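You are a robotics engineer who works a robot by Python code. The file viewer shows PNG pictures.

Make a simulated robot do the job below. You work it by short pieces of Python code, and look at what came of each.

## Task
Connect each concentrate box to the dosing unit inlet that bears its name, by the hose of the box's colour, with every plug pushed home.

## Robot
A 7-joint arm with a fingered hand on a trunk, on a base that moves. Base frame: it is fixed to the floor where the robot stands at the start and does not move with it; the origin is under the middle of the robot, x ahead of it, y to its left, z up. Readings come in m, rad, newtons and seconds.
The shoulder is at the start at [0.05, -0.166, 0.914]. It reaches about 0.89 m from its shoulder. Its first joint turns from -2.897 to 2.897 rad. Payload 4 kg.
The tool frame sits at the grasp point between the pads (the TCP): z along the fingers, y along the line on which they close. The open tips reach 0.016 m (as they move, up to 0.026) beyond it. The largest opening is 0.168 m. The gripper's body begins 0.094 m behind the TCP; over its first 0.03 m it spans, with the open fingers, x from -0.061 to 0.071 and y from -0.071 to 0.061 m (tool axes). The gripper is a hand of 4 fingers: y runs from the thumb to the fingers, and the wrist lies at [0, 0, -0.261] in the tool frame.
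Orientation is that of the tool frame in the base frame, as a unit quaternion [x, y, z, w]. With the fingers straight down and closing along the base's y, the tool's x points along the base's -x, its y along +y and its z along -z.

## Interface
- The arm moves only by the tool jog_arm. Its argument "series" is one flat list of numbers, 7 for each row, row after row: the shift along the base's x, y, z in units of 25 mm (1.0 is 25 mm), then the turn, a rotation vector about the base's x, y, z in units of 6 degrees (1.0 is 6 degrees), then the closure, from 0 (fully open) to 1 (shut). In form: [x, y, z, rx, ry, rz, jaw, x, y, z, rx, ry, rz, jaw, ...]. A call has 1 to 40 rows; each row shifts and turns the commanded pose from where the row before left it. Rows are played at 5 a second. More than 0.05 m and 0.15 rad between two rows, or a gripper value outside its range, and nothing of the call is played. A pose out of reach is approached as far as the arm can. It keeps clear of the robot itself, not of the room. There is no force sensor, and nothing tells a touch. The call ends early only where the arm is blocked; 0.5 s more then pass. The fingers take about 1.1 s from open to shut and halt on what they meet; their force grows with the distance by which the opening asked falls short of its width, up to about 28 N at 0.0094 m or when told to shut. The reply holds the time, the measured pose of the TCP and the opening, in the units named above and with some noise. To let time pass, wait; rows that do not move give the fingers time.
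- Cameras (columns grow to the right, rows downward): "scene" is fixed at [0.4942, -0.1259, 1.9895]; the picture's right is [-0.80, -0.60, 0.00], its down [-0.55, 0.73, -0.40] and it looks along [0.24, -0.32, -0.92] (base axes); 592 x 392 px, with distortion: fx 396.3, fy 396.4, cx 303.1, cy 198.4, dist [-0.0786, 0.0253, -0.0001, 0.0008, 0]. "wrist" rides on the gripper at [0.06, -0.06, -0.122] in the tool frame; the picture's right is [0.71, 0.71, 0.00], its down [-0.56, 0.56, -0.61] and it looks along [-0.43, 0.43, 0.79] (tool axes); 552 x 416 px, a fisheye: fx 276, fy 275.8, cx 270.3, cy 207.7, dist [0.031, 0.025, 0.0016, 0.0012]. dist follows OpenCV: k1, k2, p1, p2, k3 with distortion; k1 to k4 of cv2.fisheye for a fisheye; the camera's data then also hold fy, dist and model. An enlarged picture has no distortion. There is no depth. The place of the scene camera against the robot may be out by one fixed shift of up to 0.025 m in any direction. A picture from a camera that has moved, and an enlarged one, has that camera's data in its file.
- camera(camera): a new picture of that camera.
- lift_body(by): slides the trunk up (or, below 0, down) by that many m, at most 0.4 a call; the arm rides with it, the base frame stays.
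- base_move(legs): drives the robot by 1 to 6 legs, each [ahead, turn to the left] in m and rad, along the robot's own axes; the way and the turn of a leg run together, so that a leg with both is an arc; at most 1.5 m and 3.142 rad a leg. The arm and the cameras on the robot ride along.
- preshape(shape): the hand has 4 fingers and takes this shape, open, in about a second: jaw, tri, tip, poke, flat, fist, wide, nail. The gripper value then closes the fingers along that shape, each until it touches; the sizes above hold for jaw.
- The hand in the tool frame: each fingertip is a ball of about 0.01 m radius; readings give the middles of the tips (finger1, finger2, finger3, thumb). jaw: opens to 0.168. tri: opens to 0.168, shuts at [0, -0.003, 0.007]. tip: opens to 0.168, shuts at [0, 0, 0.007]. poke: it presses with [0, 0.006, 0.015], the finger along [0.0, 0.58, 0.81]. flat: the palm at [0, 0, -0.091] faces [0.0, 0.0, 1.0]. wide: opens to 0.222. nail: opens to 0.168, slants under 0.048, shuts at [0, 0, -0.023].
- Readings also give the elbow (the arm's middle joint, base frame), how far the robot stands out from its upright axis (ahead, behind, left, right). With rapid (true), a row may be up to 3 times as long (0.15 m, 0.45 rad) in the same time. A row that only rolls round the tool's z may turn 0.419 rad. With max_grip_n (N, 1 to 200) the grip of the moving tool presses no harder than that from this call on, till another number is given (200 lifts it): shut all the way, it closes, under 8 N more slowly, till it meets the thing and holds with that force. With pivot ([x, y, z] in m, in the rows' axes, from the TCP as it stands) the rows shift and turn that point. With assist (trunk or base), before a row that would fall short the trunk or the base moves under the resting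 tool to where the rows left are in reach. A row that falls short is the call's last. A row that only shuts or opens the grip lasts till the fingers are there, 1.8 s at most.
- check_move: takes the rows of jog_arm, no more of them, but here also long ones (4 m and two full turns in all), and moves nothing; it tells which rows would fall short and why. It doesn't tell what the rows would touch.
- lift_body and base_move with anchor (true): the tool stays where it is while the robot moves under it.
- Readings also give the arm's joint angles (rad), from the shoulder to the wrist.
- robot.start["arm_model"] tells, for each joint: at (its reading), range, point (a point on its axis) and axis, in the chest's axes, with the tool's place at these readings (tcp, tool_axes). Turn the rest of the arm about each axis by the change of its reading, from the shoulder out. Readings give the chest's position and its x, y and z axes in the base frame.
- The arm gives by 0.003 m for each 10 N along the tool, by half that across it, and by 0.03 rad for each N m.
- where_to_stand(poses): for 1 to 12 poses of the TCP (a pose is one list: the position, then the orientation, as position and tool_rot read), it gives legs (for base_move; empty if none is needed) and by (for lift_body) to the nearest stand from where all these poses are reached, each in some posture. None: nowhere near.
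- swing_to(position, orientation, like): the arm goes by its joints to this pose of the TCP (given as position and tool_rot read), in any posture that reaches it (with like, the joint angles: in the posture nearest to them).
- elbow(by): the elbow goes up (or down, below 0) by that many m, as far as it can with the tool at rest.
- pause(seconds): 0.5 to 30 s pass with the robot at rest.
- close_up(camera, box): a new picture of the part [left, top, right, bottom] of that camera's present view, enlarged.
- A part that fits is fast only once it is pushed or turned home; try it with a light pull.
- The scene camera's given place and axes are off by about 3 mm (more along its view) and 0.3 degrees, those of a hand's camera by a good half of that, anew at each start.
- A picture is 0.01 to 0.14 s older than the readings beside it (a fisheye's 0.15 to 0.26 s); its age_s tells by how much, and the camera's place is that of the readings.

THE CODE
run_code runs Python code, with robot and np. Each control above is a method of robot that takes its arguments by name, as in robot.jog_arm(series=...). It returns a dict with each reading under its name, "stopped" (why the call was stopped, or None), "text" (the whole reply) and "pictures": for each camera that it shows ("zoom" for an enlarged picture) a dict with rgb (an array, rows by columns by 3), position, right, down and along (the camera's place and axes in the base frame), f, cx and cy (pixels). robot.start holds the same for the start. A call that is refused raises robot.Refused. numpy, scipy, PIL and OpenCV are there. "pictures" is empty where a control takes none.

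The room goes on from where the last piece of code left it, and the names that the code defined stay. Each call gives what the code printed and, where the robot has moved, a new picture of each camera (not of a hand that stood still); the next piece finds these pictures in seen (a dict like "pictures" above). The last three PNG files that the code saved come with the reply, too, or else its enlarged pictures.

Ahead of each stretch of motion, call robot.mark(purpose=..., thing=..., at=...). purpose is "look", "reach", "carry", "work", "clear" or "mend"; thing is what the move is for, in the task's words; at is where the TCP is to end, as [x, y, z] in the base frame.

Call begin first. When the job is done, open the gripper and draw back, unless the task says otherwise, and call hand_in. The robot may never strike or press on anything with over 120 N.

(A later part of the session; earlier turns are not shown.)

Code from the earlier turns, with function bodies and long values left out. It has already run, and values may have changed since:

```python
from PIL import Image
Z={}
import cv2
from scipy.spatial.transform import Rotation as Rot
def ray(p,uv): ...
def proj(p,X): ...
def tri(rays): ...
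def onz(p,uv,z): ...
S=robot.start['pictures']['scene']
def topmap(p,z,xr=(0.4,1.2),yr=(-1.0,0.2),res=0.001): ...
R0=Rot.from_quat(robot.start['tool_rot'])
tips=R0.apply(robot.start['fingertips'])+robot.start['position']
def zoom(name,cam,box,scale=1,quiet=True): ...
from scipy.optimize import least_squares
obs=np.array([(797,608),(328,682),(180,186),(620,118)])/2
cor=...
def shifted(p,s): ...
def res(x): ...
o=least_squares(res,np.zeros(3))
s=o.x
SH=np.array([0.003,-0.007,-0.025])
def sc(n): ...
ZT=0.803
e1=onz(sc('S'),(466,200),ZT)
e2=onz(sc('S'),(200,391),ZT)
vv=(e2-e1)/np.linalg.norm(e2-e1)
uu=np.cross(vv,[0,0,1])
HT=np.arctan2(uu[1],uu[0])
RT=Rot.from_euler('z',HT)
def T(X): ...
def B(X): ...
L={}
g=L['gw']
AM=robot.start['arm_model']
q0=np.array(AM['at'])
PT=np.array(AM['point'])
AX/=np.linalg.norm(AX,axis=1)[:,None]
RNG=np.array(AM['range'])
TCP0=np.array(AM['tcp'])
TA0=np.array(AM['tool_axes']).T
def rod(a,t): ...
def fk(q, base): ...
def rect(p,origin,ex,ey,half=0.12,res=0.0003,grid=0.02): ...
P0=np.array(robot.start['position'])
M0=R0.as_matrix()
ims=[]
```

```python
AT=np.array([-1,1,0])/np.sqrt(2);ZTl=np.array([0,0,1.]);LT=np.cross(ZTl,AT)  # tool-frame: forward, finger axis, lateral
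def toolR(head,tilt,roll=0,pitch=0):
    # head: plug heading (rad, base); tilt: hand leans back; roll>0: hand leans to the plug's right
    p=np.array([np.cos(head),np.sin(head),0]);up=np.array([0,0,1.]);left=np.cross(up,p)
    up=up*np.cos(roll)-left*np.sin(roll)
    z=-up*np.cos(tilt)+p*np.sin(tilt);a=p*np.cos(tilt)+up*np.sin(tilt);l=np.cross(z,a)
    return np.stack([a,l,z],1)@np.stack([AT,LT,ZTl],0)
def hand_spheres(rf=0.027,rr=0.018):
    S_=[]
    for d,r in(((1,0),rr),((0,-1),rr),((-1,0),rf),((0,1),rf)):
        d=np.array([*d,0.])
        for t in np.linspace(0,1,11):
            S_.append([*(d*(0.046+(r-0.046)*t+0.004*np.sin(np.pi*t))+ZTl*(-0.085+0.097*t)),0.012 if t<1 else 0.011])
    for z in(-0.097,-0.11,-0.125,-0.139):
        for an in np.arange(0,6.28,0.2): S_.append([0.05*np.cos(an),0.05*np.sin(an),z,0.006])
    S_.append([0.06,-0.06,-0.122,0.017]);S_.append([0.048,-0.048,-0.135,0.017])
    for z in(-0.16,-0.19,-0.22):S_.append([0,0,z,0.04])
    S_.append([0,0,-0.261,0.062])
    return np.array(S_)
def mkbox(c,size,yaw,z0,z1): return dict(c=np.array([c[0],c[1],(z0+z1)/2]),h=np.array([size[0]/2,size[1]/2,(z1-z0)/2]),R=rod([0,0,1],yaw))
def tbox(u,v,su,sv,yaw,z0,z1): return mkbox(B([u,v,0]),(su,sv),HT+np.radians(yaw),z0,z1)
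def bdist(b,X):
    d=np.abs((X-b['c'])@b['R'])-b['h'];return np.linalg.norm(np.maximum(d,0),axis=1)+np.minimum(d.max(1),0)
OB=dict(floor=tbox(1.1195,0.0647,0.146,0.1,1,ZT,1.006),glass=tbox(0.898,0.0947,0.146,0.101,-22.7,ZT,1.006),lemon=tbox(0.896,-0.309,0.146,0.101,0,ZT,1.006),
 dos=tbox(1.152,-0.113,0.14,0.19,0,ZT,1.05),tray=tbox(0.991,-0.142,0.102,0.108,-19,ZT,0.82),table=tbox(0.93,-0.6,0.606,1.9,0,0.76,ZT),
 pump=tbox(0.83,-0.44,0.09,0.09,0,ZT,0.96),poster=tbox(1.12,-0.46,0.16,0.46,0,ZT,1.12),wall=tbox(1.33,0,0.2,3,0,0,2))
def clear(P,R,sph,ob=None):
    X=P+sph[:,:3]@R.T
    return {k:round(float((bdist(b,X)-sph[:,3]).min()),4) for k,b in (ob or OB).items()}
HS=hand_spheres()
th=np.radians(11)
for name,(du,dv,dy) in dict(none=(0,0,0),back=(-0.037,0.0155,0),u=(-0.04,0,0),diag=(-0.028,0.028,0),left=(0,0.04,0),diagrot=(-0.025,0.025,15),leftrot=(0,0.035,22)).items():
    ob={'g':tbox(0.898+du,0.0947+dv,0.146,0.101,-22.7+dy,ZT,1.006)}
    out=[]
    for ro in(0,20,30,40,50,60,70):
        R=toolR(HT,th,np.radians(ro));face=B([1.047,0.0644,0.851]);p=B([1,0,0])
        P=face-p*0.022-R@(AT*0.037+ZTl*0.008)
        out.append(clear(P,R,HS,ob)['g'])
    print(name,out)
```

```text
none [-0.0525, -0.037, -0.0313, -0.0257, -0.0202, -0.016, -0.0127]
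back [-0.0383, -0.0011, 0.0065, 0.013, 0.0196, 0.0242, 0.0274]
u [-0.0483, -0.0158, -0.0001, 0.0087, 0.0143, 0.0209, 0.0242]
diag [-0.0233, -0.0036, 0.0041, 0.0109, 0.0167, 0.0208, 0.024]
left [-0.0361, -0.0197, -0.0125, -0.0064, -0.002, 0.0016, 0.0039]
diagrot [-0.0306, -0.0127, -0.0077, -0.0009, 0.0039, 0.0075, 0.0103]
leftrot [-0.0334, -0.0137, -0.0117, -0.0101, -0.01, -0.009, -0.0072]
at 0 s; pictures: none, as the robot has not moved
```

```python
print(Z['hand2']['f']*2, 90/(Z['hand2']['f']*2)*((tips[2]-Z['hand2']['position']-SH)@Z['hand2']['along']))
def quat(R): return Rot.from_matrix(R).as_quat()
def plugpose(front,head,tilt=th,roll=0,fa=0.037,fz=0.006):
    R=toolR(head,tilt,roll);return front-R@(AT*fa+ZTl*fz),R
KP={}
for n in('g1','g2','y1','y2','b1','b2'):
    d=L[n][0]-L[n][3];KP[n]=plugpose(L[n][1],np.arctan2(d[1],d[0]))
KP['floor']=plugpose(B([1.047,0.0644,0.851]),HT,roll=np.radians(42))
KP['glass']=plugpose(B([0.795,0.14,0.851]),HT-np.radians(22.7))
KP['lemon']=plugpose(B([0.823,-0.309,0.851]),HT)
for n,v in(('iF',-0.05),('iG',-0.114),('iL',-0.179)): KP[n]=plugpose(B([1.083,v,0.84]),HT)
print(robot.where_to_stand(poses=[[*P,*quat(R)] for P,R in KP.values()])['text'])
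def ik(P,R,base,qi,it=60,w=0.0):
    q=np.array(qi,float);lo=RNG[:,0]+0.03;hi=RNG[:,1]-0.03
    for k in range(it):
        p,r,Pj,Aj=fk(q,base)
        e=np.r_[P-p,0.3*Rot.from_matrix(R@r.T).as_rotvec()]
        if np.linalg.norm(e)<2e-4: break
        J=np.r_[np.cross(Aj,p-Pj).T,0.3*Aj.T]
        free=np.ones(7,bool)
        for _ in range(3):
            Jf=J*free;dq=Jf.T@np.linalg.solve(Jf@Jf.T+1e-4*np.eye(6),e)
            bad=((q<=lo)&(dq<0))|((q>=hi)&(dq>0))
            if not (bad&free).any():break
            free&=~bad
        dq*=min(1,0.3/max(np.abs(dq).max(),1e-9));q=np.clip(q+dq,lo,hi)
    return q,np.linalg.norm(e)
def arm_spheres(q,base):
    p,r,Pj,Aj=fk(q,base);S_=[]
    for a,b,ra in((Pj[0]+[0,0,0.03],Pj[1]-[0,0,0.05],0.07),(Pj[2],Pj[3],0.06),(Pj[3],Pj[4],0.055),(Pj[4]-Aj[4]*0.025,Pj[4]+Aj[4]*0.035,0.047),(Pj[5]-Aj[5]*0.02,Pj[5]+Aj[5]*0.02,0.047)):
        for t in np.linspace(0,1,5):S_.append([*(a+(b-a)*t),ra])
    return np.array(S_)
rng=np.random.default_rng(0)
for bu,bv in((0.33,0.0),(0.33,-0.1),(0.40,0.0),(0.40,-0.1),(0.40,0.1)):
    b=B([bu,bv,0]);base=[b[0],b[1],HT,1.09];print(bu,bv)
    for n,(P,R) in KP.items():
        sol=[]
        for k in range(12):
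            q,e=ik(P,R,base,np.array([rng.uniform(0,1.7),rng.uniform(-1.5,0.3),0.5,1.2,0,1.4,rng.uniform(-1,1)+(1 if n[0] in'gb' and n!='glass' else -1)]))
            if e<1e-3:
                m=np.minimum(q-RNG[:,0],RNG[:,1]-q).min();sol.append((m,q))
        if sol:
            m,q=max(sol,key=lambda s:s[0]);c=clear(np.zeros(3),np.eye(3),arm_spheres(q,base));k=min(c,key=c.get)
            print('  ',n,len(sol),round(m,2),q.round(2),k,c[k])
        else: print('  ',n,'none')
```

```text
3115.0 0.0262027895122546
legs: [[0.0, -0.197], [0.3824, 0.0], [0.0, 0.459]]
by: 0.1
0.33 0.0
   g1 12 0.61 [ 0.9  -1.7   0.6   1.96  0.05  0.77  2.13] glass 0.0385
   g2 12 0.57 [ 0.9  -1.79  0.59  1.98  0.02  0.77  2.29] glass 0.0634
   y1 11 0.61 [ 1.6  -1.6   0.6   1.96 -0.23  0.57 -2.23] lemon 0.0825
   y2 12 0.53 [ 1.77 -1.76  0.56  2.03 -0.22  0.54 -2.29] lemon 0.1104
   b1 12 0.55 [ 1.94 -1.81  0.61  1.94  0.23  0.57  0.61] lemon 0.1022
   b2 12 0.47 [ 1.95 -1.81  0.53  2.1   0.22  0.48  0.57] lemon 0.1336
   floor 12 0.63 [ 0.75 -0.64  0.98  1.4  -0.83  0.43 -0.33] dos 0.0666
   glass 12 0.57 [ 0.79 -1.79  0.48  2.    0.23  0.62  0.47] glass 0.1026
   lemon 12 0.8 [ 1.76 -1.37  0.6   1.77 -0.09  0.59 -1.12] lemon 0.0824
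   iF 12 1.19 [ 0.65 -0.77  0.87  1.33  0.03  0.76 -0.7 ] dos 0.0488
   iG 12 1.18 [ 0.72 -0.71  0.88  1.3  -0.    0.77 -0.79] dos 0.0501
   iL 12 1.21 [ 0.56 -0.35  0.85  1.35 -0.05  0.75 -0.95] poster 0.0099
0.33 -0.1
   g1 12 0.62 [ 0.77 -1.73  0.75  1.67  0.01  0.92  2.31] glass 0.0373
   g2 12 0.52 [ 0.68 -1.72  0.71  1.74 -0.03  0.88  2.48] glass 0.0623
   y1 11 0.58 [ 1.49 -1.78  0.6   1.96 -0.21  0.52 -1.96] lemon 0.0808
   y2 12 0.45 [ 1.6  -1.9   0.54  2.07 -0.21  0.47 -1.99] lemon 0.1072
   b1 12 0.3 [ 1.52 -1.73  0.45  2.26  0.21  0.48  0.98] lemon 0.0978
   b2 12 0.33 [ 1.78 -1.98  0.46  2.23  0.21  0.48  0.92] lemon 0.1303
   floor 12 0.74 [ 0.77 -0.9   1.01  1.31 -0.73  0.35 -0.16] lemon 0.0587
   glass 12 0.73 [ 0.47 -1.63  0.57  1.83  0.26  0.72  0.59] glass 0.1023
   lemon 12 0.63 [ 1.85 -1.72  0.58  1.81 -0.03  0.56 -0.9 ] lemon 0.0845
   iF 12 1.16 [ 0.56 -0.86  0.9   1.26  0.08  0.79 -0.55] dos 0.0466
   iG 12 1.19 [ 0.54 -0.7   0.84  1.38  0.04  0.73 -0.66] dos 0.0483
   iL 12 1.19 [ 0.69 -0.75  0.87  1.31  0.02  0.76 -0.74] poster 0.0063
0.4 0.0
   g1 12 0.36 [ 1.08 -2.    0.56  2.04  0.02  0.74  2.27] glass 0.0375
   g2 12 0.4 [ 0.89 -1.94  0.49  2.17 -0.03  0.68  2.48] glass 0.0623
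   y1 11 0.45 [ 1.83 -1.82  0.52  2.12 -0.22  0.5  -2.27] lemon 0.0828
   y2 12 0.3 [ 1.88 -1.86  0.44  2.27 -0.21  0.44 -2.33] lemon 0.1109
   b1 12 0.16 [ 1.72 -1.57  0.37  2.41  0.2   0.34  0.64] lemon 0.1022
   b2 12 0.33 [ 2.18 -1.96  0.46  2.24  0.2   0.4   0.51] lemon 0.1325
   floor 12 0.69 [ 0.96 -0.91  0.85  1.68 -0.77  0.3  -0.41] dos 0.0681
   glass 12 0.4 [ 0.77 -1.96  0.38  2.17  0.23  0.59  0.67] table 0.0945
   lemon 12 0.72 [ 2.06 -1.61  0.56  1.84 -0.1   0.56 -1.18] lemon 0.0819
   iF 12 1.09 [ 1.05 -1.26  0.82  1.42  0.05  0.72 -0.61] dos 0.0475
   iG 12 1.14 [ 1.13 -1.21  0.83  1.4   0.02  0.72 -0.72] dos 0.0492
   iL 12 1.19 [ 1.21 -1.15  0.87  1.32 -0.01  0.76 -0.83] poster 0.0077
0.4 -0.1
   g1 12 0.5 [ 0.58 -1.7   0.57  2.01 -0.03  0.75  2.5 ] glass 0.0364
   g2 12 0.35 [ 0.69 -1.89  0.64  1.88 -0.07  0.81  2.65] glass 0.0619
   y1 9 0.34 [ 1.54 -1.88  0.46  2.22 -0.19  0.38 -1.93] lemon 0.0807
   y2 10 0.28 [ 1.71 -2.07  0.43  2.28 -0.2   0.36 -1.97] lemon 0.107
   b1 12 0.16 [ 1.73 -1.96  0.37  2.41  0.2   0.41  1.01] lemon 0.0972
   b2 12 0.17 [ 1.98 -2.17  0.38  2.4   0.2   0.4   0.93] lemon 0.1301
   floor 12 0.8 [ 0.95 -1.15  0.88  1.6  -0.67  0.21 -0.21] lemon 0.0641
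   glass 12 0.55 [ 0.41 -1.74  0.47  2.01  0.24  0.68  0.79] table 0.088
   lemon 12 0.38 [ 1.79 -1.63  0.36  2.19 -0.03  0.4  -0.93] lemon 0.0842
   iF 12 1.11 [ 0.83 -1.24  0.8   1.45  0.1   0.71 -0.45] dos 0.0452
   iG 12 1.05 [ 1.02 -1.31  0.83  1.4   0.07  0.73 -0.55] dos 0.0467
   iL 12 1.09 [ 1.03 -1.17  0.78  1.48  0.04  0.69 -0.67] poster 0.0052
0.4 0.1
   g1 12 0.32 [ 1.24 -1.93  0.45  2.25  0.07  0.63  2.01] glass 0.0396
   g2 12 0.29 [ 1.25 -2.04  0.43  2.28  0.04  0.62  2.18] glass 0.0642
   y1 12 0.47 [ 2.18 -1.85  0.69  1.78 -0.24  0.72 -2.53] lemon 0.086
   y2 12 0.37 [ 2.08 -1.72  0.55  2.07 -0.21  0.59 -2.64] lemon 0.1158
   b1 12 0.39 [ 1.83 -1.35  0.49  2.18  0.19  0.39  0.3 ] lemon 0.0974
   b2 12 0.54 [ 2.21 -1.69  0.56  2.03  0.19  0.45  0.21] lemon 0.1271
   floor 12 0.6 [ 0.82 -0.45  0.84  1.73 -0.86  0.46 -0.62] dos 0.0721
   glass 12 0.26 [ 1.17 -2.1   0.31  2.28  0.21  0.5   0.43] glass 0.1028
   lemon 12 0.84 [ 1.87 -1.19  0.63  1.73 -0.15  0.63 -1.37] lemon 0.0804
   iF 12 1.17 [ 1.14 -1.15  0.83  1.39  0.    0.73 -0.78] dos 0.0502
   iG 12 1.18 [ 1.2  -1.07  0.88  1.31 -0.03  0.77 -0.89] dos 0.0487
   iL 12 1.2 [ 1.07 -0.77  0.86  1.34 -0.08  0.76 -1.02] poster 0.0113
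at 0 s; pictures: scene, wrist
```

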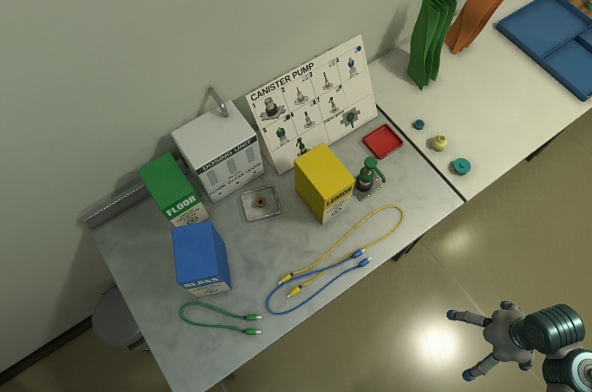

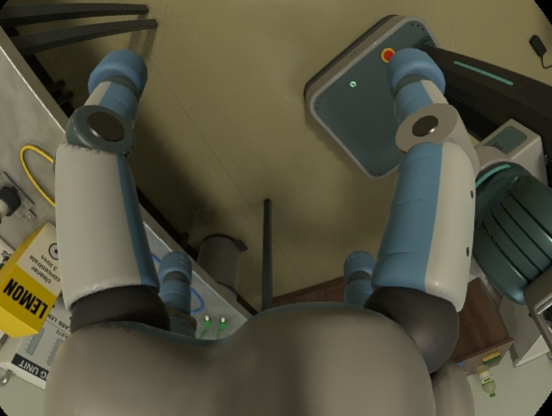

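```python
LOG=[]
def state(r):
    global ST
    ST=dict(P=np.array(r['position']),R=Rot.from_quat(r['tool_rot']).as_matrix(),q=np.array(r['joint angles']),tips=np.array(r['fingertips']),gap=r['finger_gap'],
            base=[*r['robot x, y, heading'],r['chest position'][2]],t=r['time_s'],stopped=r['stopped'])
    LOG.append(ST);return ST
robot.mark(purpose='reach',thing='green hose',at=[0.38,-0.52,1.13])
r=robot.base_move(legs=[[0.335,-0.3165]]);print(r['text'])
r=robot.lift_body(by=0.10);print(r['text']);state(r)
```

```text
time_s: 2.2
position: [0.3779, -0.5255, 1.0312]
tool_rot: [0.159, 0.987, 0.001, 0.0]
finger_gap: 0.1679
shape: jaw
fingertips: [[0.0928, -0.0007, 0.007], [0.0, 0.0938, 0.007], [-0.0935, 0.0005, 0.0068], [-0.0002, -0.0923, 0.0069]]
joint angles: [1.635, -0.438, -0.024, 1.597, -0.56, 1.571, -2.208]
elbow: [0.3236, -0.2549, 1.2605]
trunk travel left (down, up): [-0.478, 0.112]
robot x, y, heading: [0.3278, -0.0514, -0.318]
stands out: [0.302, 0.255, 0.267, 0.54]
chest position: [0.3255, -0.0527, 0.994]
chest axes: [[0.9502, -0.3118, 0.0002], [0.3118, 0.9502, 0.0001], [-0.0002, 0.0, 1.0]]
time_s: 3.9
position: [0.379, -0.5264, 1.1329]
tool_rot: [0.158, 0.987, 0.0, 0.0]
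finger_gap: 0.1679
shape: jaw
fingertips: [[0.0928, -0.0007, 0.007], [0.0, 0.0938, 0.007], [-0.0935, 0.0005, 0.0068], [-0.0002, -0.0923, 0.0069]]
joint angles: [1.63, -0.433, -0.026, 1.595, -0.559, 1.573, -2.21]
elbow: [0.3223, -0.2529, 1.3561]
trunk travel left (down, up): [-0.578, 0.012]
robot x, y, heading: [0.3278, -0.0514, -0.318]
stands out: [0.303, 0.255, 0.267, 0.539]
chest position: [0.3263, -0.0521, 1.0925]
chest axes: [[0.9501, -0.3119, -0.0002], [0.3119, 0.9501, 0.0], [0.0002, 0.0, 1.0]]
at 4 s; pictures: scene, wrist
```

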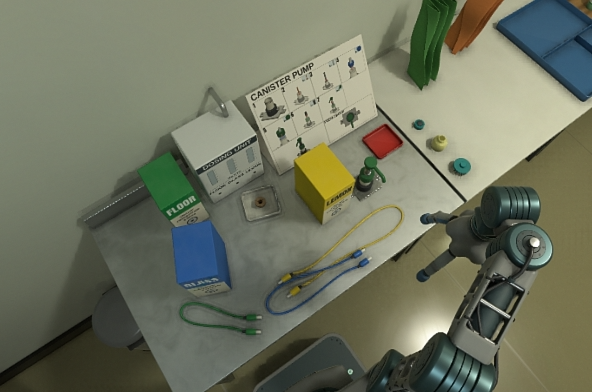

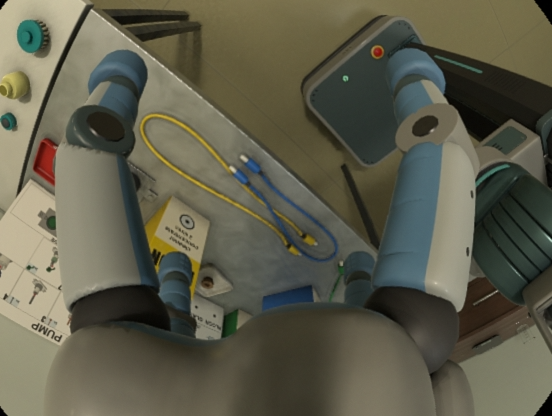

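```python
for k in range(4):
    r=robot.camera(camera='wrist');p=r['pictures']['wrist'];print(r.get('position'),r.get('tool_rot'),p['position'],p['along'])
print(r.keys())
p=zoom('v1a','wrist',[200,140,350,280],2)
p=zoom('v1b','wrist',[140,185,280,340],2)
p=zoom('v1s','scene',[400,170,560,300],2)
```

```text
None None [ 0.3035 -0.565   1.2528] [ 0.5483  0.2776 -0.7889]
None None [ 0.3035 -0.565   1.2528] [ 0.5483  0.2776 -0.7889]
None None [ 0.3035 -0.565   1.2528] [ 0.5483  0.2776 -0.7889]
None None [ 0.3035 -0.565   1.2528] [ 0.5483  0.2776 -0.7889]
dict_keys(['stopped', 'text', 'taken', 'pictures'])
at 4 s; pictures: v1a.png, v1b.png, v1s.png
```

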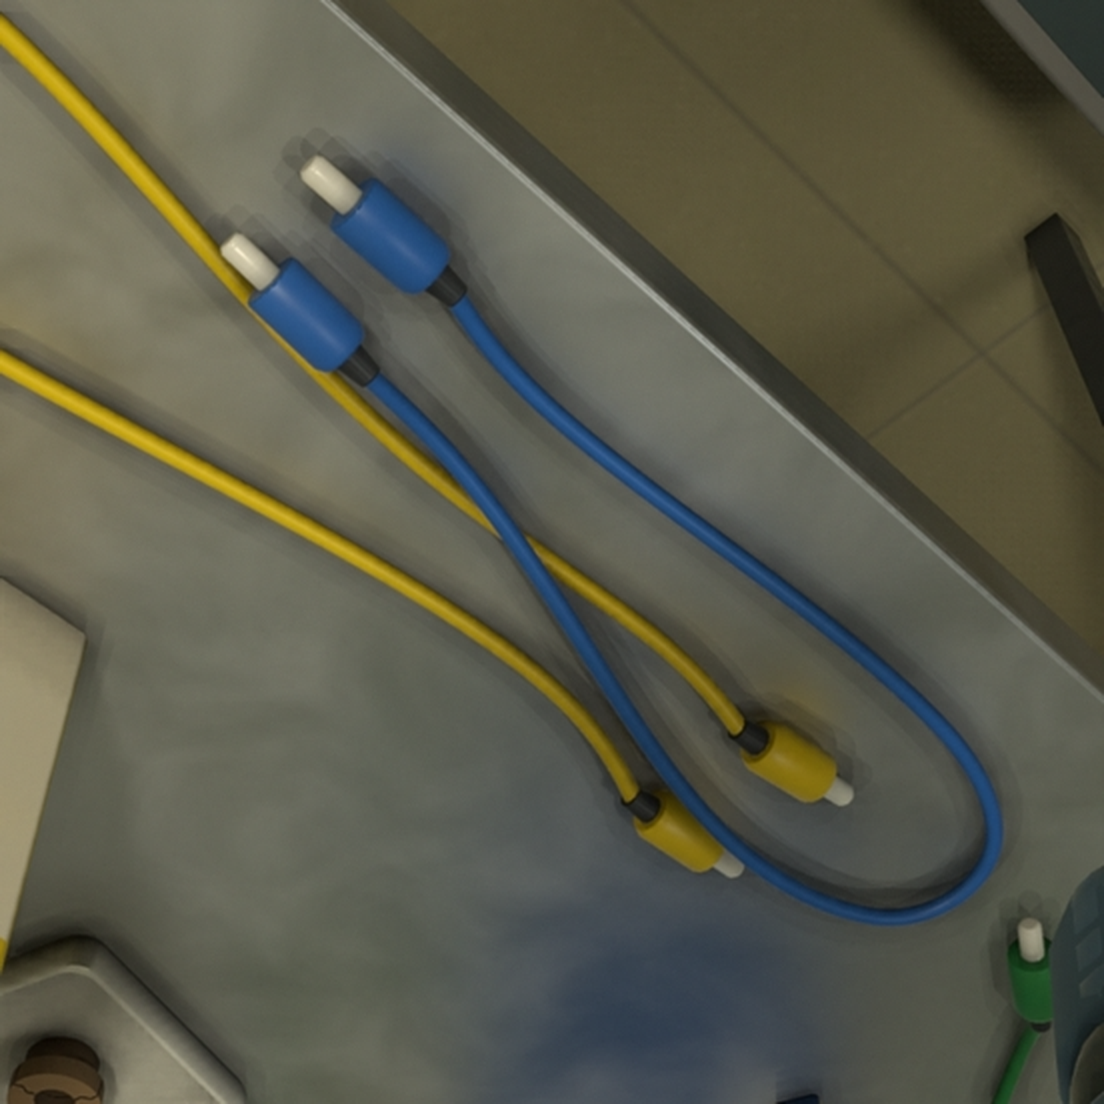

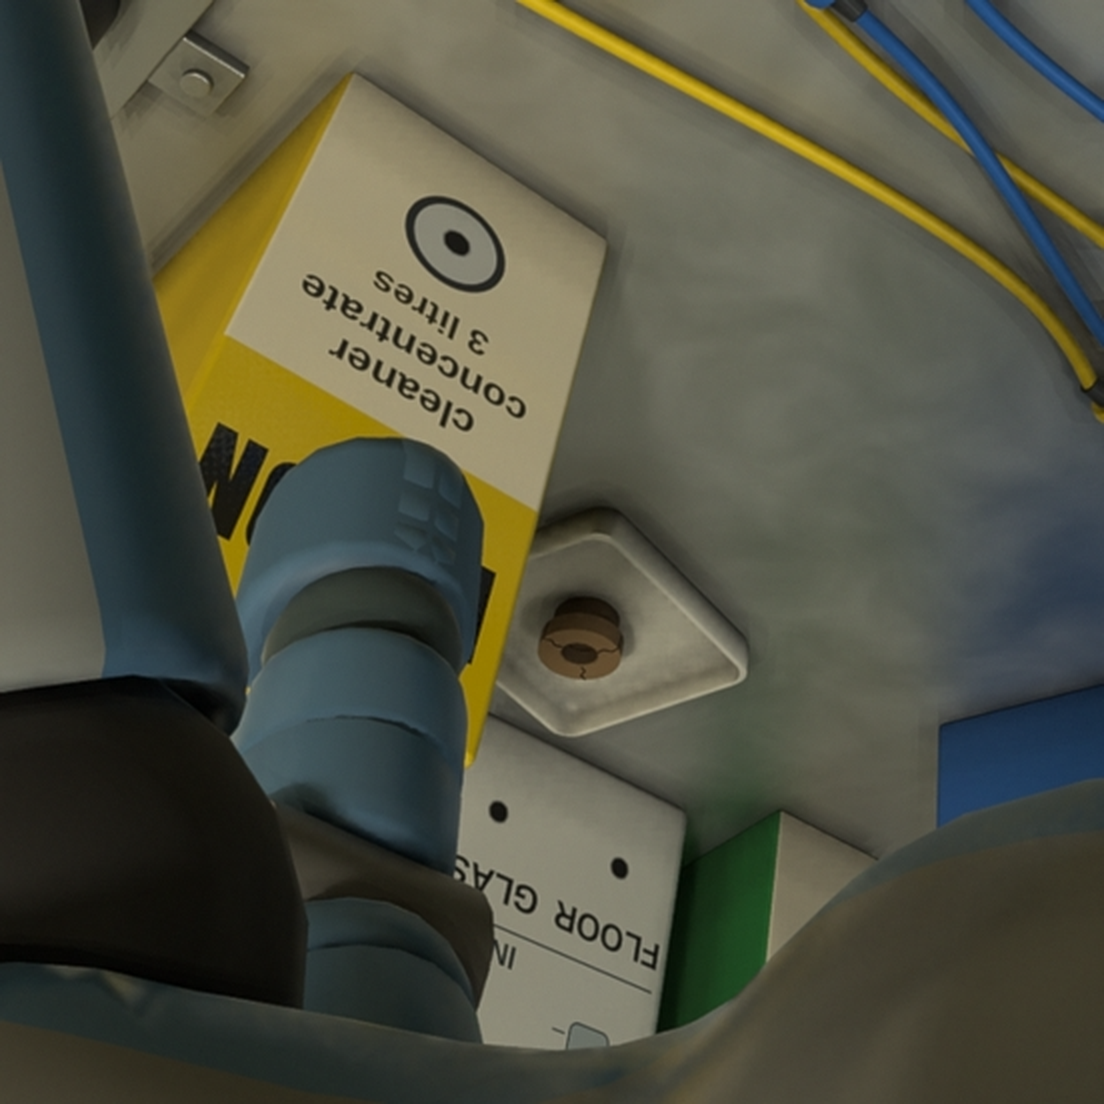

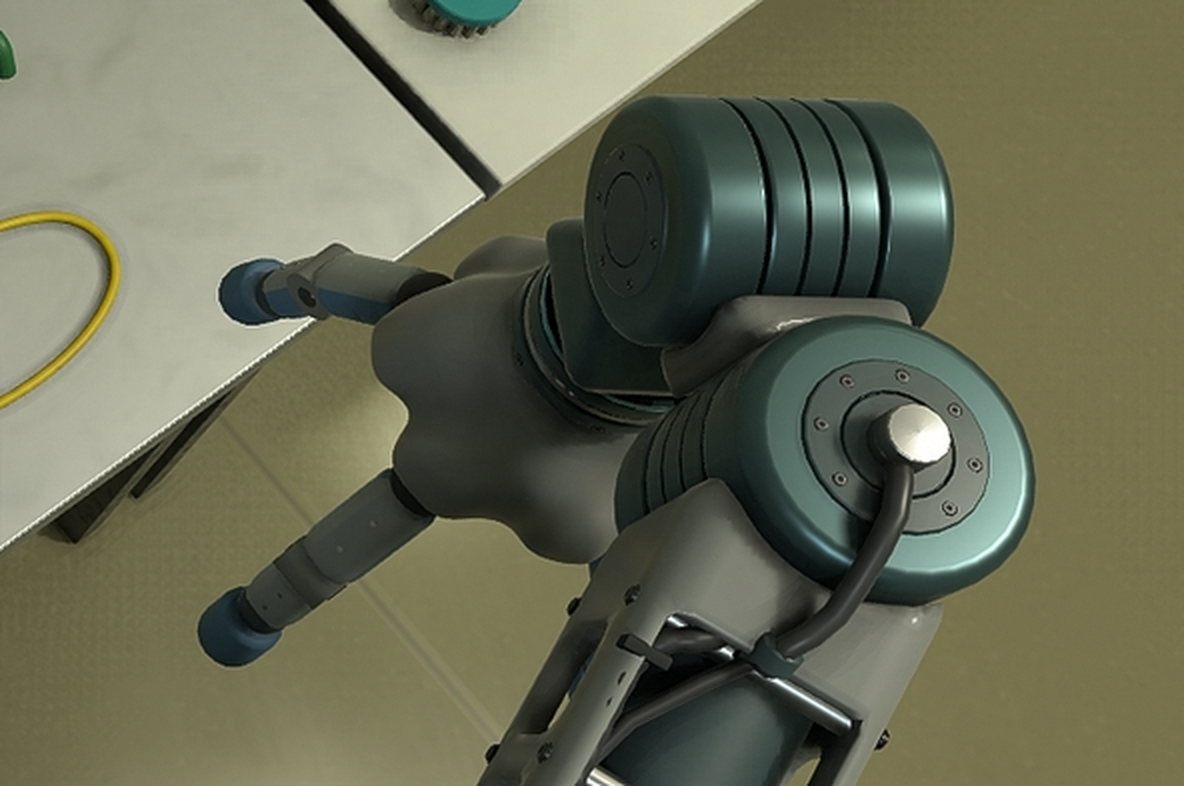

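```python
from scipy.interpolate import PchipInterpolator, CubicSpline
from scipy.spatial.transform import RotationSpline
CMD=dict(P=np.mean([ST['P'],np.array([0.3779,-0.5255,1.1312])],0),R=ST['R'].copy(),c=0.0)
def plan(wps,v=0.2,w=0.68,ease=True,nmin=2,start=None):
    # wps: list of (P,R,closure); smooth path from the commanded pose through them
    s0=start or (CMD['P'],CMD['R'],CMD['c']);W=[s0]+list(wps)
    Ps=np.array([x[0] for x in W]);Rs=Rot.from_matrix(np.array([x[1] for x in W]));cs=np.array([x[2] for x in W],float)
    dt=[max(np.linalg.norm(Ps[i+1]-Ps[i])/v,(Rs[i+1]*Rs[i].inv()).magnitude()/w,1e-3) for i in range(len(W)-1)]
    t=np.r_[0,np.cumsum(dt)]
    fp=PchipInterpolator(t,T(Ps));fr=RotationSpline(t,Rs)
    ss=np.linspace(0,t[-1],400);pp=B(fp(ss));rr=fr(ss)
    cost=np.r_[0,np.cumsum(np.maximum(np.linalg.norm(np.diff(pp,axis=0),axis=1)/v,(rr[1:]*rr[:-1].inv()).magnitude()/w)+1e-9)]
    n=max(nmin,int(np.ceil(cost[-1]/0.2))+(2 if ease and cost[-1]>0.4 else 0))
    wt=np.ones(n)
    if ease and n>=5: wt[0]=wt[-1]=0.35;wt[1]=wt[-2]=0.75
    sk=np.interp(np.cumsum(wt)/wt.sum()*cost[-1],cost,ss)
    return [(B(fp(s)),fr(s).as_matrix(),float(np.interp(s,t,cs))) for s in sk]
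def rows(path):
    out=[];P,R=CMD['P'],CMD['R']
    for p,r,c in path:
        out+=[*((p-P)/0.025),*(Rot.from_matrix(r@R.T).as_rotvec()/np.radians(6)),c];P,R=p,r
    return [float(x) for x in out]
def chk(path,sph=None,ob=None):
    m={}
    for p,r,c in path:
        rr=0.094-0.084*c
        for k,d in clear(p,r,hand_spheres(max(rr,0.027),max(rr,0.018)) if sph is None else sph,ob).items(): m[k]=min(m.get(k,9),d)
    print(len(path),'rows; clearance',{k:v for k,v in m.items() if v<0.05});print(robot.check_move(series=rows(path))['text'])
def run(path,**kw):
    r=robot.jog_arm(series=rows(path),**kw);state(r)
    CMD.update(P=path[-1][0].copy(),R=path[-1][1].copy(),c=path[-1][2])
    print('t',ST['t'],'stopped',r['stopped'],'| TCP(table)',T(ST['P']),'err mm',T(ST['P']-CMD['P'])*1000,'rot err deg',np.degrees(T(Rot.from_matrix(ST['R']@CMD['R'].T).as_rotvec())).round(2))
    print(' gap',ST['gap'],'tips',r['fingertips'],'q',ST['q'],'base',ST['base'])
    if r['stopped'] or 'short' in r['text']: print(r['text'])
    return r
def tR(hd,tilt=11,roll=0): return toolR(HT+np.radians(hd),np.radians(tilt),np.radians(roll))
path=plan([(B([0.665,-0.10,1.02]),tR(-3,8),0.0)]);chk(path)
robot.mark(purpose='reach',thing='green hose',at=path[-1][0].tolist())
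r=run(path)
```

```text
11 rows; clearance {}
every row is in reach
fingertips at the last pose, as now bent (base frame): [[0.564, -0.218, 1.003], [0.686, -0.265, 1.022], [0.639, -0.388, 1.022], [0.517, -0.341, 1.004]]
t 6.7 stopped None | TCP(table) [ 0.6659 -0.1026  1.0193] err mm [ 0.8857 -2.5628 -0.7   ] rot err deg [-0.17 -0.05 -0.14]
 gap 0.1679 tips [[0.0928, -0.0007, 0.007], [0.0, 0.0938, 0.007], [-0.0935, 0.0005, 0.0068], [-0.0002, -0.0923, 0.0069]] q [ 2.018 -2.021  0.007  1.963  0.019  1.03  -0.747] base [0.3278, -0.0514, -0.318, 1.0945]
at 7 s; pictures: scene, wrist
```

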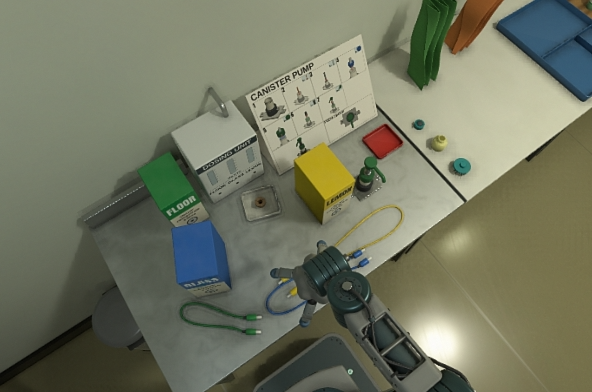

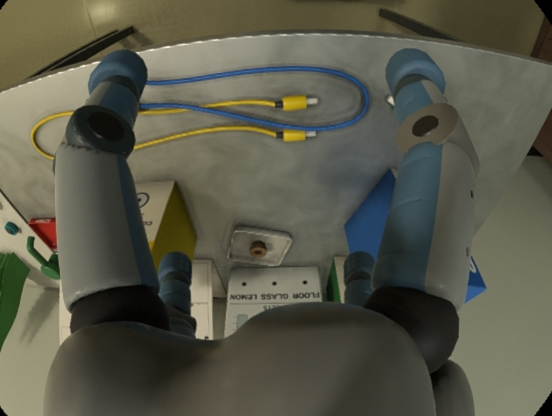

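```python
p=zoom('v2a','wrist',[222,215,332,305],2)
p=zoom('v2b','wrist',[265,75,385,160],2)
p=zoom('v2c','wrist',[115,165,215,285],2)
```

```text
at 7 s; pictures: v2a.png, v2b.png, v2c.png
```

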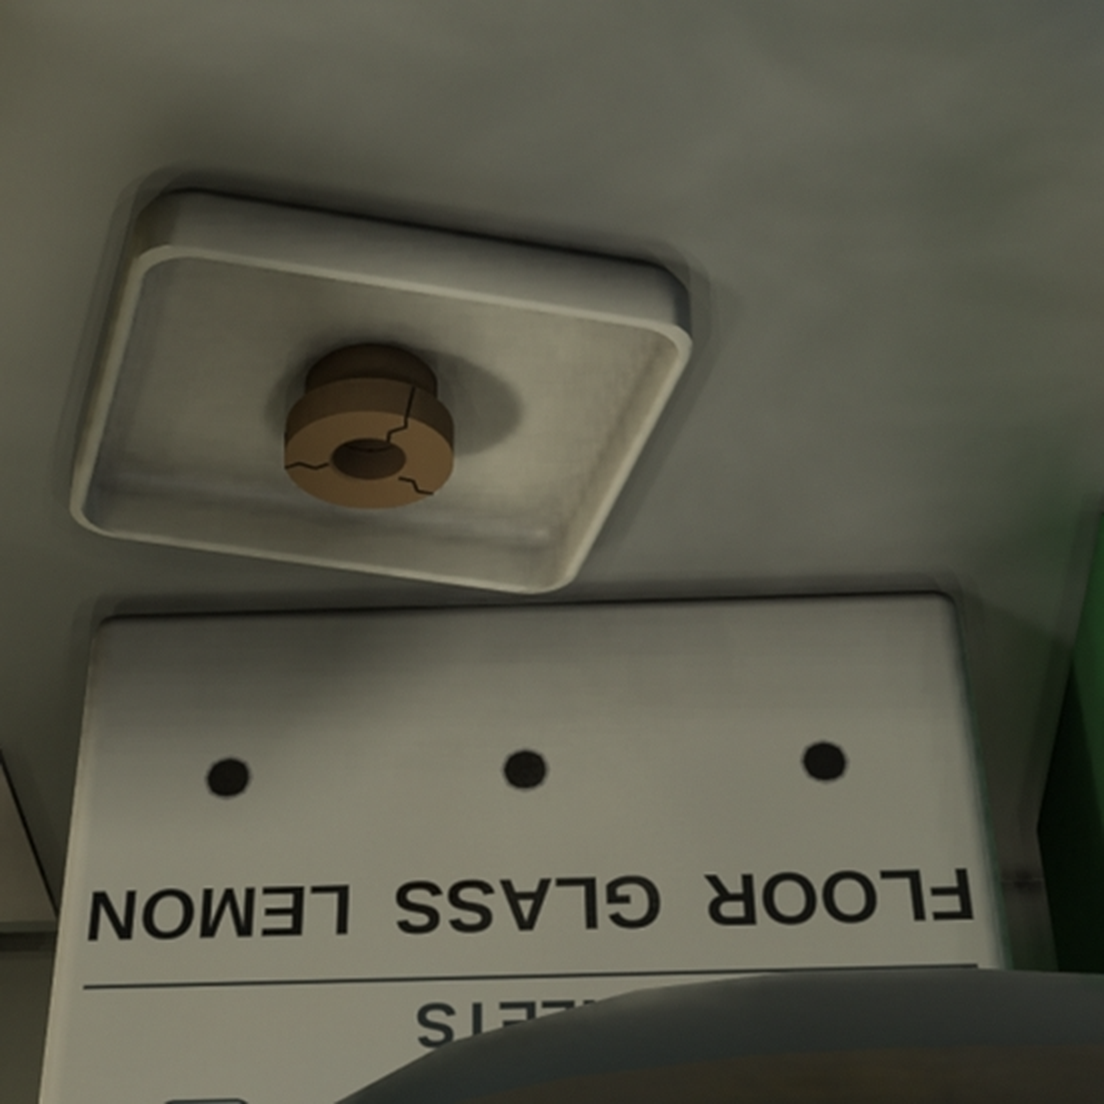

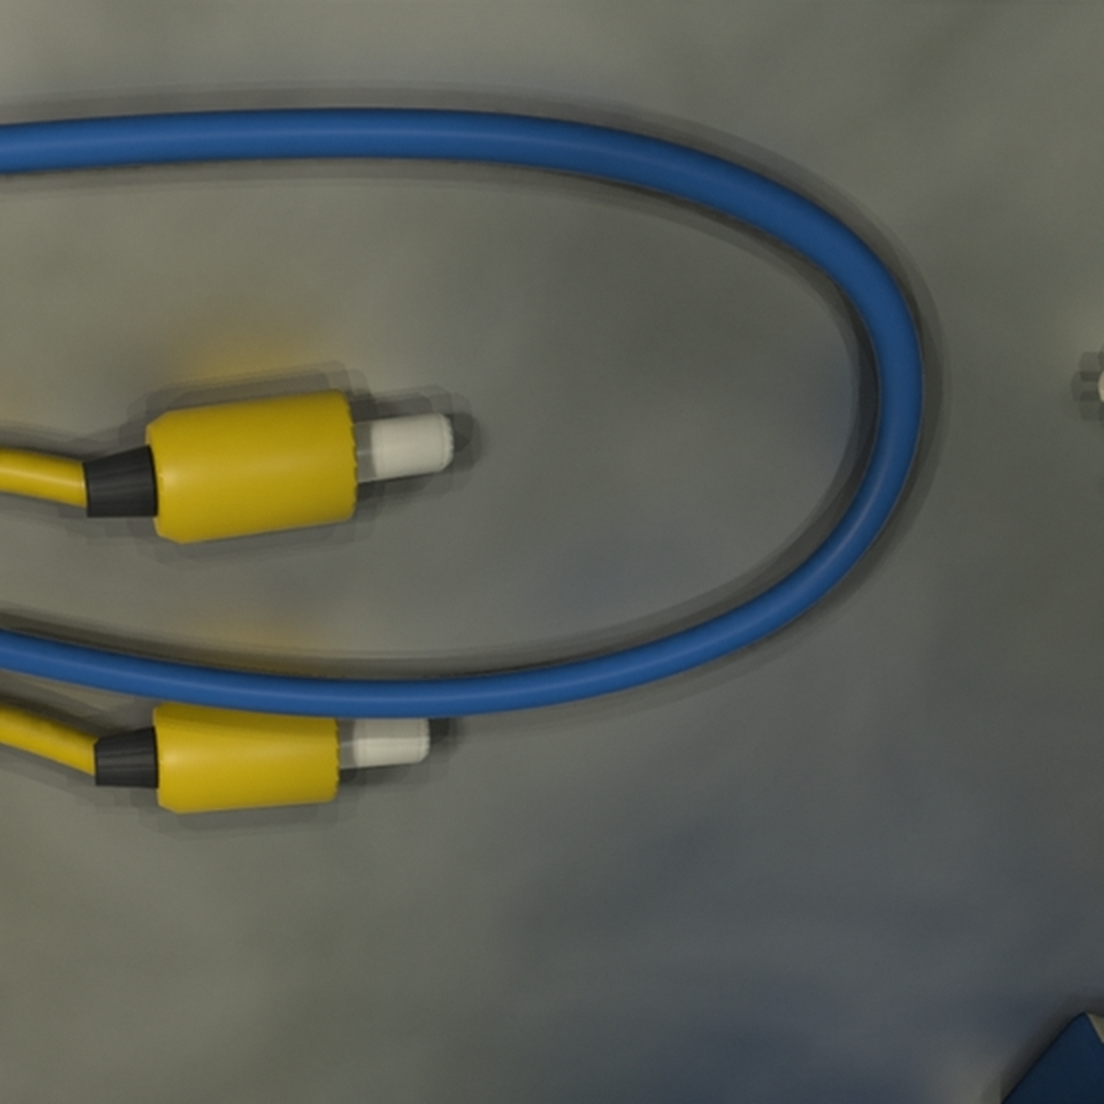

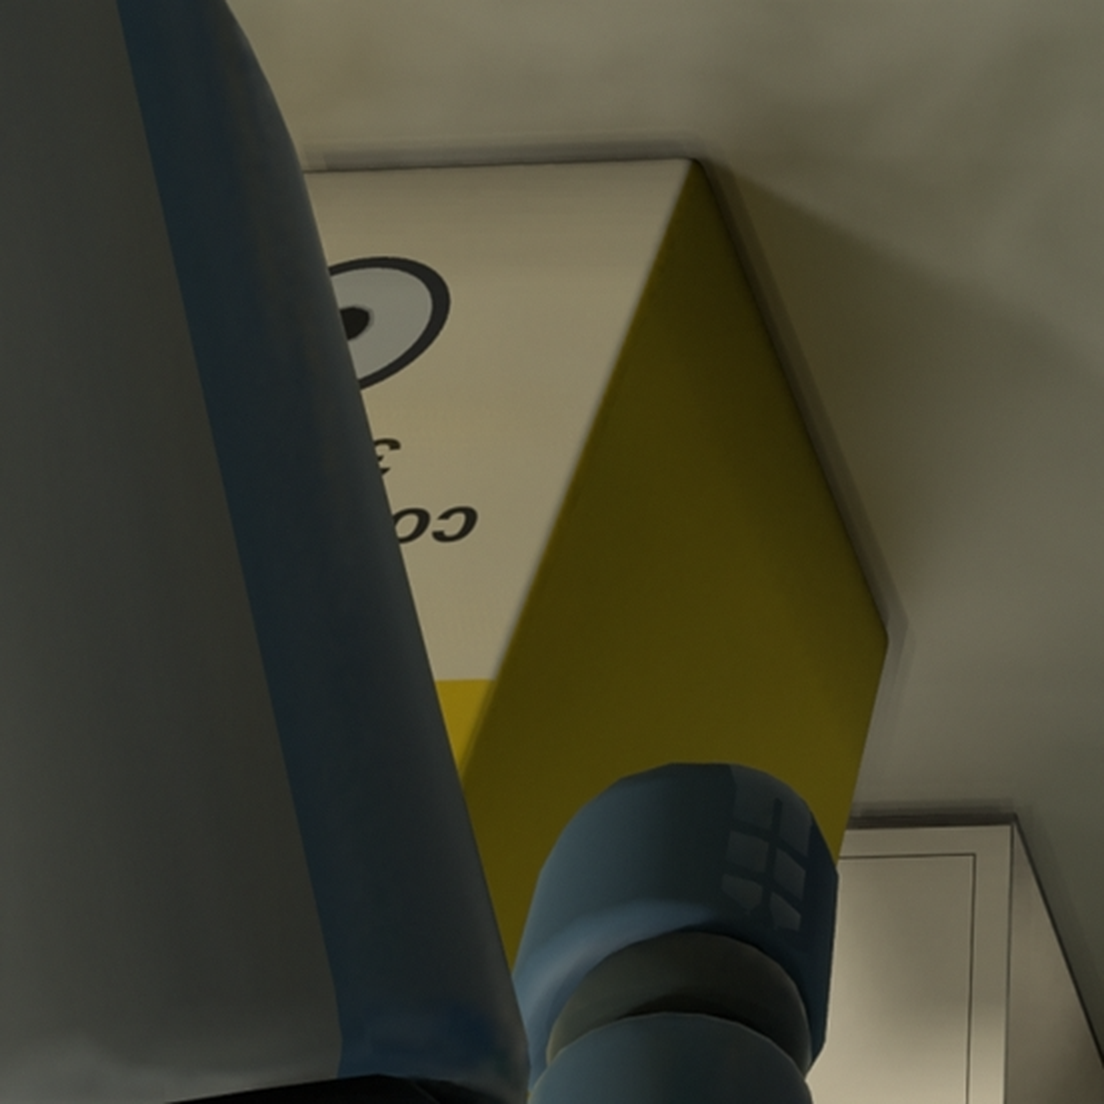

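```python
def h2(x,y): return ((x+0.5)/2-0.5,(y+0.5)/2-0.5)
def blob(name,uv,rad):
    im=Z[name]['rgb'].astype(float).mean(2);u,v=uv
    for _ in range(3):
        yy,xx=np.mgrid[:im.shape[0],:im.shape[1]];d=np.hypot(xx-u,yy-v)
        bg=np.median(im[(d>rad)&(d<rad*1.25)]);fg=im[d<rad*0.3].min()
        w=np.clip((bg-im)/(bg-fg)*2-0.5,0,1)*(d<rad);u,v=(w*xx).sum()/w.sum(),(w*yy).sum()/w.sum()
    return (u,v)
VIEW={k:'S' for k in 'a b c d e f g h i hand hand2 arm2 v1s'.split()}
VIEW.update(w1='0',w2='0',v1a='1',v1b='1',v2a='2',v2b='2',v2c='2')
OBS={'iF':[('d',blob('d',(176,263),13),.5),('v1b',blob('v1b',h2(620,868),9),.4),('v2a',blob('v2a',h2(825,761),16),.4)],
'iG':[('d',blob('d',(282,198),13),.5),('v1b',blob('v1b',h2(499,812),9),.4),('v2a',blob('v2a',h2(525,769),16),.4)],
'iL':[('d',blob('d',(386,135),13),.5),('v2a',blob('v2a',h2(228,777),16),.4)],
'sL':[('f',blob('f',(275,290),10),.5),('w1',(337,209),1),('v1b',blob('v1b',h2(456,243),10),.4),('v2c',h2(351,324),2)],
'cork':[('d',(420,312),1),('v1b',h2(579,653),1),('v2a',h2(369,458),1)],
'y2b':[('h',(386,203),1.5),('v1a',h2(740,732),1.5),('v2b',h2(86,488),1.5)],
'y2t':[('h',(276,287),1.5),('v1a',h2(848,797),1.5),('v2b',h2(447,443),1.5)],
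'y1b':[('h',(319,106),1.5),('v1a',h2(634,799),1.5),('v2b',h2(97,761),1.5)],
'b1t':[('i',(380,125),1.5),('v1a',h2(230,243),1.5)],'b2t':[('i',(438,196),1.5),('v1a',h2(309,165),1.5)],
'g1t':[('g',(397,148),1.5),('w2',(307,308),1.5),('v1a',h2(1030,926),1.5)],'g2t':[('g',(391,276),1.5),('w2',(383,312),1.5)],
'Lbl':[('f',(194,363),2),('v1b',h2(606,240),1.5),('v2c',h2(695,158),2)],
'Ltl':[('f',(213,222),2),('w1',(270,357),1.5)],'Ltr':[('f',(380,112),2),('w1',(142,313),1.5)],
'Fbr':[('e',(313,89),1.5),('v1b',h2(781,811),1.5)],
'Gbr':[('e',(365,180),2),('v1b',h2(939,726),1.5)],
'Gbf':[('e',(387,336),1.5),('v2b',h2(1087,1014),2)],
}
CAL=dict(S=np.r_[SH,0,0,0],W=np.zeros(6),V={})
def camfix(p,view,cal=None):
    cal=cal or CAL;q=dict(p);M=np.stack([p['right'],p['down'],p['along']],1)
    U,_,Vt=np.linalg.svd(M);M=U@Vt
    if view=='S':
        q['position']=p['position']+cal['S'][:3];M=Rot.from_rotvec(cal['S'][3:]).as_matrix()@M
    else:
        e=cal['V'].get(view,np.zeros(6))
        q['position']=p['position']+M@cal['W'][:3]+e[:3];M=Rot.from_rotvec(e[3:]).as_matrix()@M@Rot.from_rotvec(cal['W'][3:]).as_matrix()
    q['right'],q['down'],q['along']=M.T;return q
def C(n): return camfix(Z[n],VIEW[n])
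def bundle(verbose=True,extra=None):
    global PTS
    views=sorted({VIEW[o[0]] for v in OBS.values() for o in v}-{'S'});names=list(OBS)
    X0=[tri([ray(C(o[0]),o[1]) for o in OBS[n]])[0] for n in names]
    def un(x): return dict(S=x[:6],W=x[6:12],V={v:x[12+6*i:18+6*i] for i,v in enumerate(views)}),dict(zip(names,x[12+6*len(views):].reshape(-1,3)))
    def f(x):
        cal,X=un(x);r=[];cams={}
        for n in names:
            for pic,uv,s in OBS[n]:
                if pic not in cams: cams[pic]=camfix(Z[pic],VIEW[pic],cal)
                r+=list((proj(cams[pic],X[n])[0]-uv)/s)
        r+=list(cal['S'][:3]/0.015)+list(cal['S'][3:]/0.004)+list(cal['W'][:3]/0.0015)+list(cal['W'][3:]/0.0025)
        for v in views: r+=list(cal['V'][v][:3]/(0.0012 if v=='0' else 0.0007))+list(cal['V'][v][3:]/0.0015)
        if extra: r+=list(extra(X))
        return np.array(r)
    x0=np.r_[CAL['S'],CAL['W'],np.concatenate([CAL['V'].get(v,np.zeros(6)) for v in views]),np.ravel(X0)]
    o=least_squares(f,x0,x_scale=1e-3,loss='soft_l1',f_scale=2);cal,PTS=un(o.x);CAL.update(cal)
    sd=np.sqrt(np.diag(np.linalg.inv(o.jac.T@o.jac)));sdc,sdX=un(sd)
    if verbose:
        print('cost',o.cost,len(o.fun)-len(o.x));print('S',cal['S'],'W',cal['W'],sdc['W']);print(cal['V'])
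        for n in names: print(n,T(PTS[n]),'sd',(sdX[n]*1000).round(1),[np.round(np.linalg.norm(proj(C(o_[0]),PTS[n])[0]-o_[1]),1).item() for o_ in OBS[n]])
bundle()
```

```text
cost 8.178342391588068 38
S [ 0.007  -0.0059 -0.0162  0.0003  0.0008 -0.0012] W [ 0.0011 -0.0004 -0.0003  0.0006  0.0015 -0.0008] [0.0014 0.0014 0.0014 0.0021 0.002  0.002 ]
{'0': array([ 0.0008, -0.0005, -0.0007, -0.0003,  0.0002, -0.001 ]), '1': array([-0.0006,  0.0002,  0.0002,  0.0005, -0.0001,  0.    ]), '2': array([ 0.0003,  0.    ,  0.0001, -0.0002,  0.0003,  0.0016])}
iF [ 1.086  -0.0482  0.8462] sd [2.7 1.7 2.9] [0.0, 0.1, 0.0]
iG [ 1.0862 -0.1129  0.8464] sd [2.6 1.6 2.9] [0.2, 0.2, 0.1]
iL [ 1.0866 -0.1777  0.8464] sd [2.6 1.6 3. ] [0.2, 0.1]
sL [ 0.8275 -0.31    0.8475] sd [1.4 1.3 2.5] [0.3, 0.5, 0.0, 3.6]
cork [ 0.998  -0.1405  0.8254] sd [2.3 1.6 2.9] [0.4, 0.2, 0.4]
y2b [ 0.7074 -0.0973  0.8161] sd [1.5 1.6 3. ] [0.7, 1.1, 0.6]
y2t [ 0.7059 -0.0459  0.8103] sd [1.6 1.8 3.1] [1.1, 0.4, 0.7]
y1b [ 0.7524 -0.0973  0.8142] sd [1.6 1.6 3. ] [0.1, 0.2, 0.2]
b1t [ 0.689  -0.3181  0.8128] sd [1.4 1.4 3. ] [0.2, 0.2]
b2t [ 0.6575 -0.3186  0.8136] sd [1.3 1.4 3. ] [0.4, 0.6]
g1t [0.7001 0.0469 0.8108] sd [1.7 2.1 3. ] [0.3, 0.6, 1.4]
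g2t [0.6667 0.0706 0.8098] sd [1.7 2.3 3.1] [0.5, 0.9]
Lbl [ 0.8298 -0.26    0.8033] sd [1.7 1.5 3. ] [0.5, 0.2, 0.3]
Ltl [ 0.8286 -0.2593  1.005 ] sd [1.9 1.6 2.6] [0.2, 0.2]
Ltr [ 0.8297 -0.3615  1.0044] sd [1.8 1.6 2.4] [0.9, 0.6]
Fbr [1.0574 0.0164 0.8033] sd [3.4 2.1 3.8] [0.1, 0.1]
Gbr [0.9534 0.0207 0.8042] sd [3.2 2.3 3.8] [1.5, 0.8]
Gbf [0.8185 0.0778 0.8037] sd [2.6 2.2 3.5] [0.9, 0.6]
at 7 s; pictures: none, as the robot has not moved
```

```python
ZT=0.802
def rebuild(gl=(0.9025,0.0965,-22.7)):
    OB.update(floor=tbox(1.128,0.0665,0.147,0.102,1.5,ZT,1.005),glass=tbox(gl[0],gl[1],0.147,0.103,gl[2],ZT,1.005),lemon=tbox(0.902,-0.3105,0.148,0.103,0,ZT,1.005),
     dos=tbox(1.157,-0.113,0.142,0.195,0,ZT,1.05),tray=tbox(0.998,-0.1405,0.104,0.11,-19,ZT,0.818),table=tbox(0.935,-0.6,0.606,1.9,0,0.76,ZT))
rebuild()
for n,pic,pts,z in[('glass top','e',[(184,128),(317,103),(342,287),(201,317)],1.005),('floor top','a',[(57,210),(141,163),(206,262),(120,316)],1.005),('g1','g',[(397,148),(353,150),(268,153),(239,154)],0.811),('g2','g',[(391,276),(346,275),(261,274),(231,273)],0.811)]:
    L[n]=np.array([onz(C(pic),q,z) for q in pts]);print(n,T(L[n]).round(4).tolist(),T(L[n].mean(0)))
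d=T(L['g1'][0]-L['g1'][3]);hd=np.degrees(np.arctan2(d[1],d[0]));print(hd)
def dirT(hd): return B([np.cos(np.radians(hd)),np.sin(np.radians(hd)),0])
Pg=L['g1'][1]-dirT(hd)*0.039;Pg[2]=0.825
pre=Pg+[0,0,0.035]
path=plan([(B([0.70,0.03,0.95]),tR(-75,9),0.6),(pre,tR(hd,10),0.73)]);chk(path)
robot.mark(purpose='reach',thing='green hose plug',at=pre.tolist())
r=run(path)
```

```text
glass top [[0.993, 0.116, 1.005], [0.9524, 0.022, 1.005], [0.8166, 0.0781, 1.005], [0.856, 0.1728, 1.005]] [0.9045 0.0972 1.005 ]
floor top [[1.2012, 0.1171, 1.005], [1.2019, 0.0165, 1.005], [1.0554, 0.0156, 1.005], [1.0518, 0.1172, 1.005]] [1.1276 0.0666 1.005 ]
g1 [[0.6999, 0.0469, 0.811], [0.7078, 0.0593, 0.811], [0.7233, 0.0832, 0.811], [0.7285, 0.0913, 0.811]] [0.7149 0.0702 0.811 ]
g2 [[0.6667, 0.0704, 0.811], [0.6754, 0.0824, 0.811], [0.6917, 0.1053, 0.811], [0.6977, 0.1132, 0.811]] [0.6829 0.0929 0.811 ]
-122.80784793215514
18 rows; clearance {'glass': 0.0247, 'table': 0.0312}
every row is in reach
fingertips at the last pose, as now bent (base frame): [[0.812, -0.151, 0.841], [0.712, -0.233, 0.864], [0.629, -0.131, 0.864], [0.729, -0.049, 0.841]]
t 10.6 stopped None | TCP(table) [0.7294 0.0905 0.8592] err mm [ 0.4228 -1.6408 -0.8   ] rot err deg [-0.14  0.22 -0.17]
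 gap 0.0458 tips [[0.032, -0.0002, 0.006], [-0.0001, 0.0311, 0.0059], [-0.0314, -0.0008, 0.0065], [-0.0003, -0.0317, 0.0068]] q [ 1.326 -1.976  0.595  1.751  0.105  0.963  1.929] base [0.3278, -0.0514, -0.318, 1.0942]
at 11 s; pictures: scene, wrist
```

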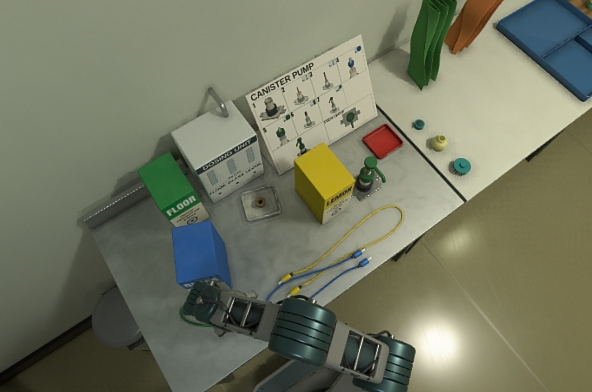

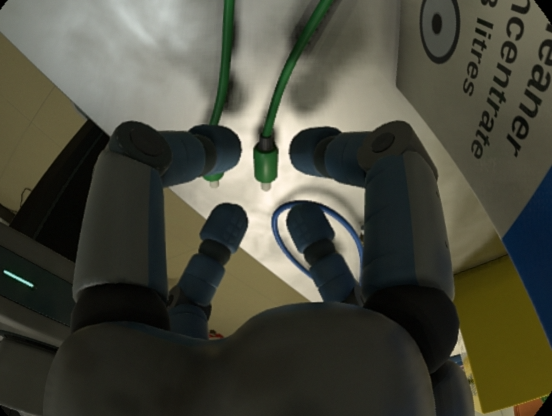

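```python
p=zoom('v3a','wrist',[195,95,345,245],2);VIEW['v3a']='3'
p=zoom('v3b','wrist',[150,180,390,345],2);VIEW['v3b']='3'
W3=seen['wrist'];Z['v3']=W3;VIEW['v3']='3'
Image.fromarray(W3['rgb']).resize((1104,832),Image.LANCZOS).save('w0.png')
def totool(p,st=None):
    st=st or ST;q=dict(p);q['position']=st['R'].T@(p['position']-st['P'])
    for k in('right','down','along'):q[k]=st['R'].T@p[k]
    return q
def onplane(p,uv,n,d0=0):
    o,d=ray(p,uv);n=np.array(n,float);return o+d*(d0-o@n)/(d@n)
Wt=totool(W3);print(Wt['position'])
print('thumb',[onplane(Wt,uv,[1,0,0]) for uv in[(135,150),(215,150),(120,315)]])
print('f1',[onplane(Wt,uv,[0,1,0]) for uv in[(390,148),(315,150),(410,315)]])
print(proj(Wt,ST['tips']))
```

```text
[ 0.0596 -0.0606 -0.1207]
thumb [array([-0.    , -0.0669, -0.0399]), array([ 0.    , -0.0387, -0.0015]), array([ 0.    , -0.0479, -0.0936])]
f1 [array([ 0.062 ,  0.    , -0.0318]), array([0.0318, 0.    , 0.0082]), array([ 0.0443,  0.    , -0.092 ])]
[[315.6721 151.3936]
 [307.8188 218.6223]
 [233.8661 217.484 ]
 [227.7138 151.6843]]
at 11 s; pictures: v3a.png, v3b.png, w0.png
```

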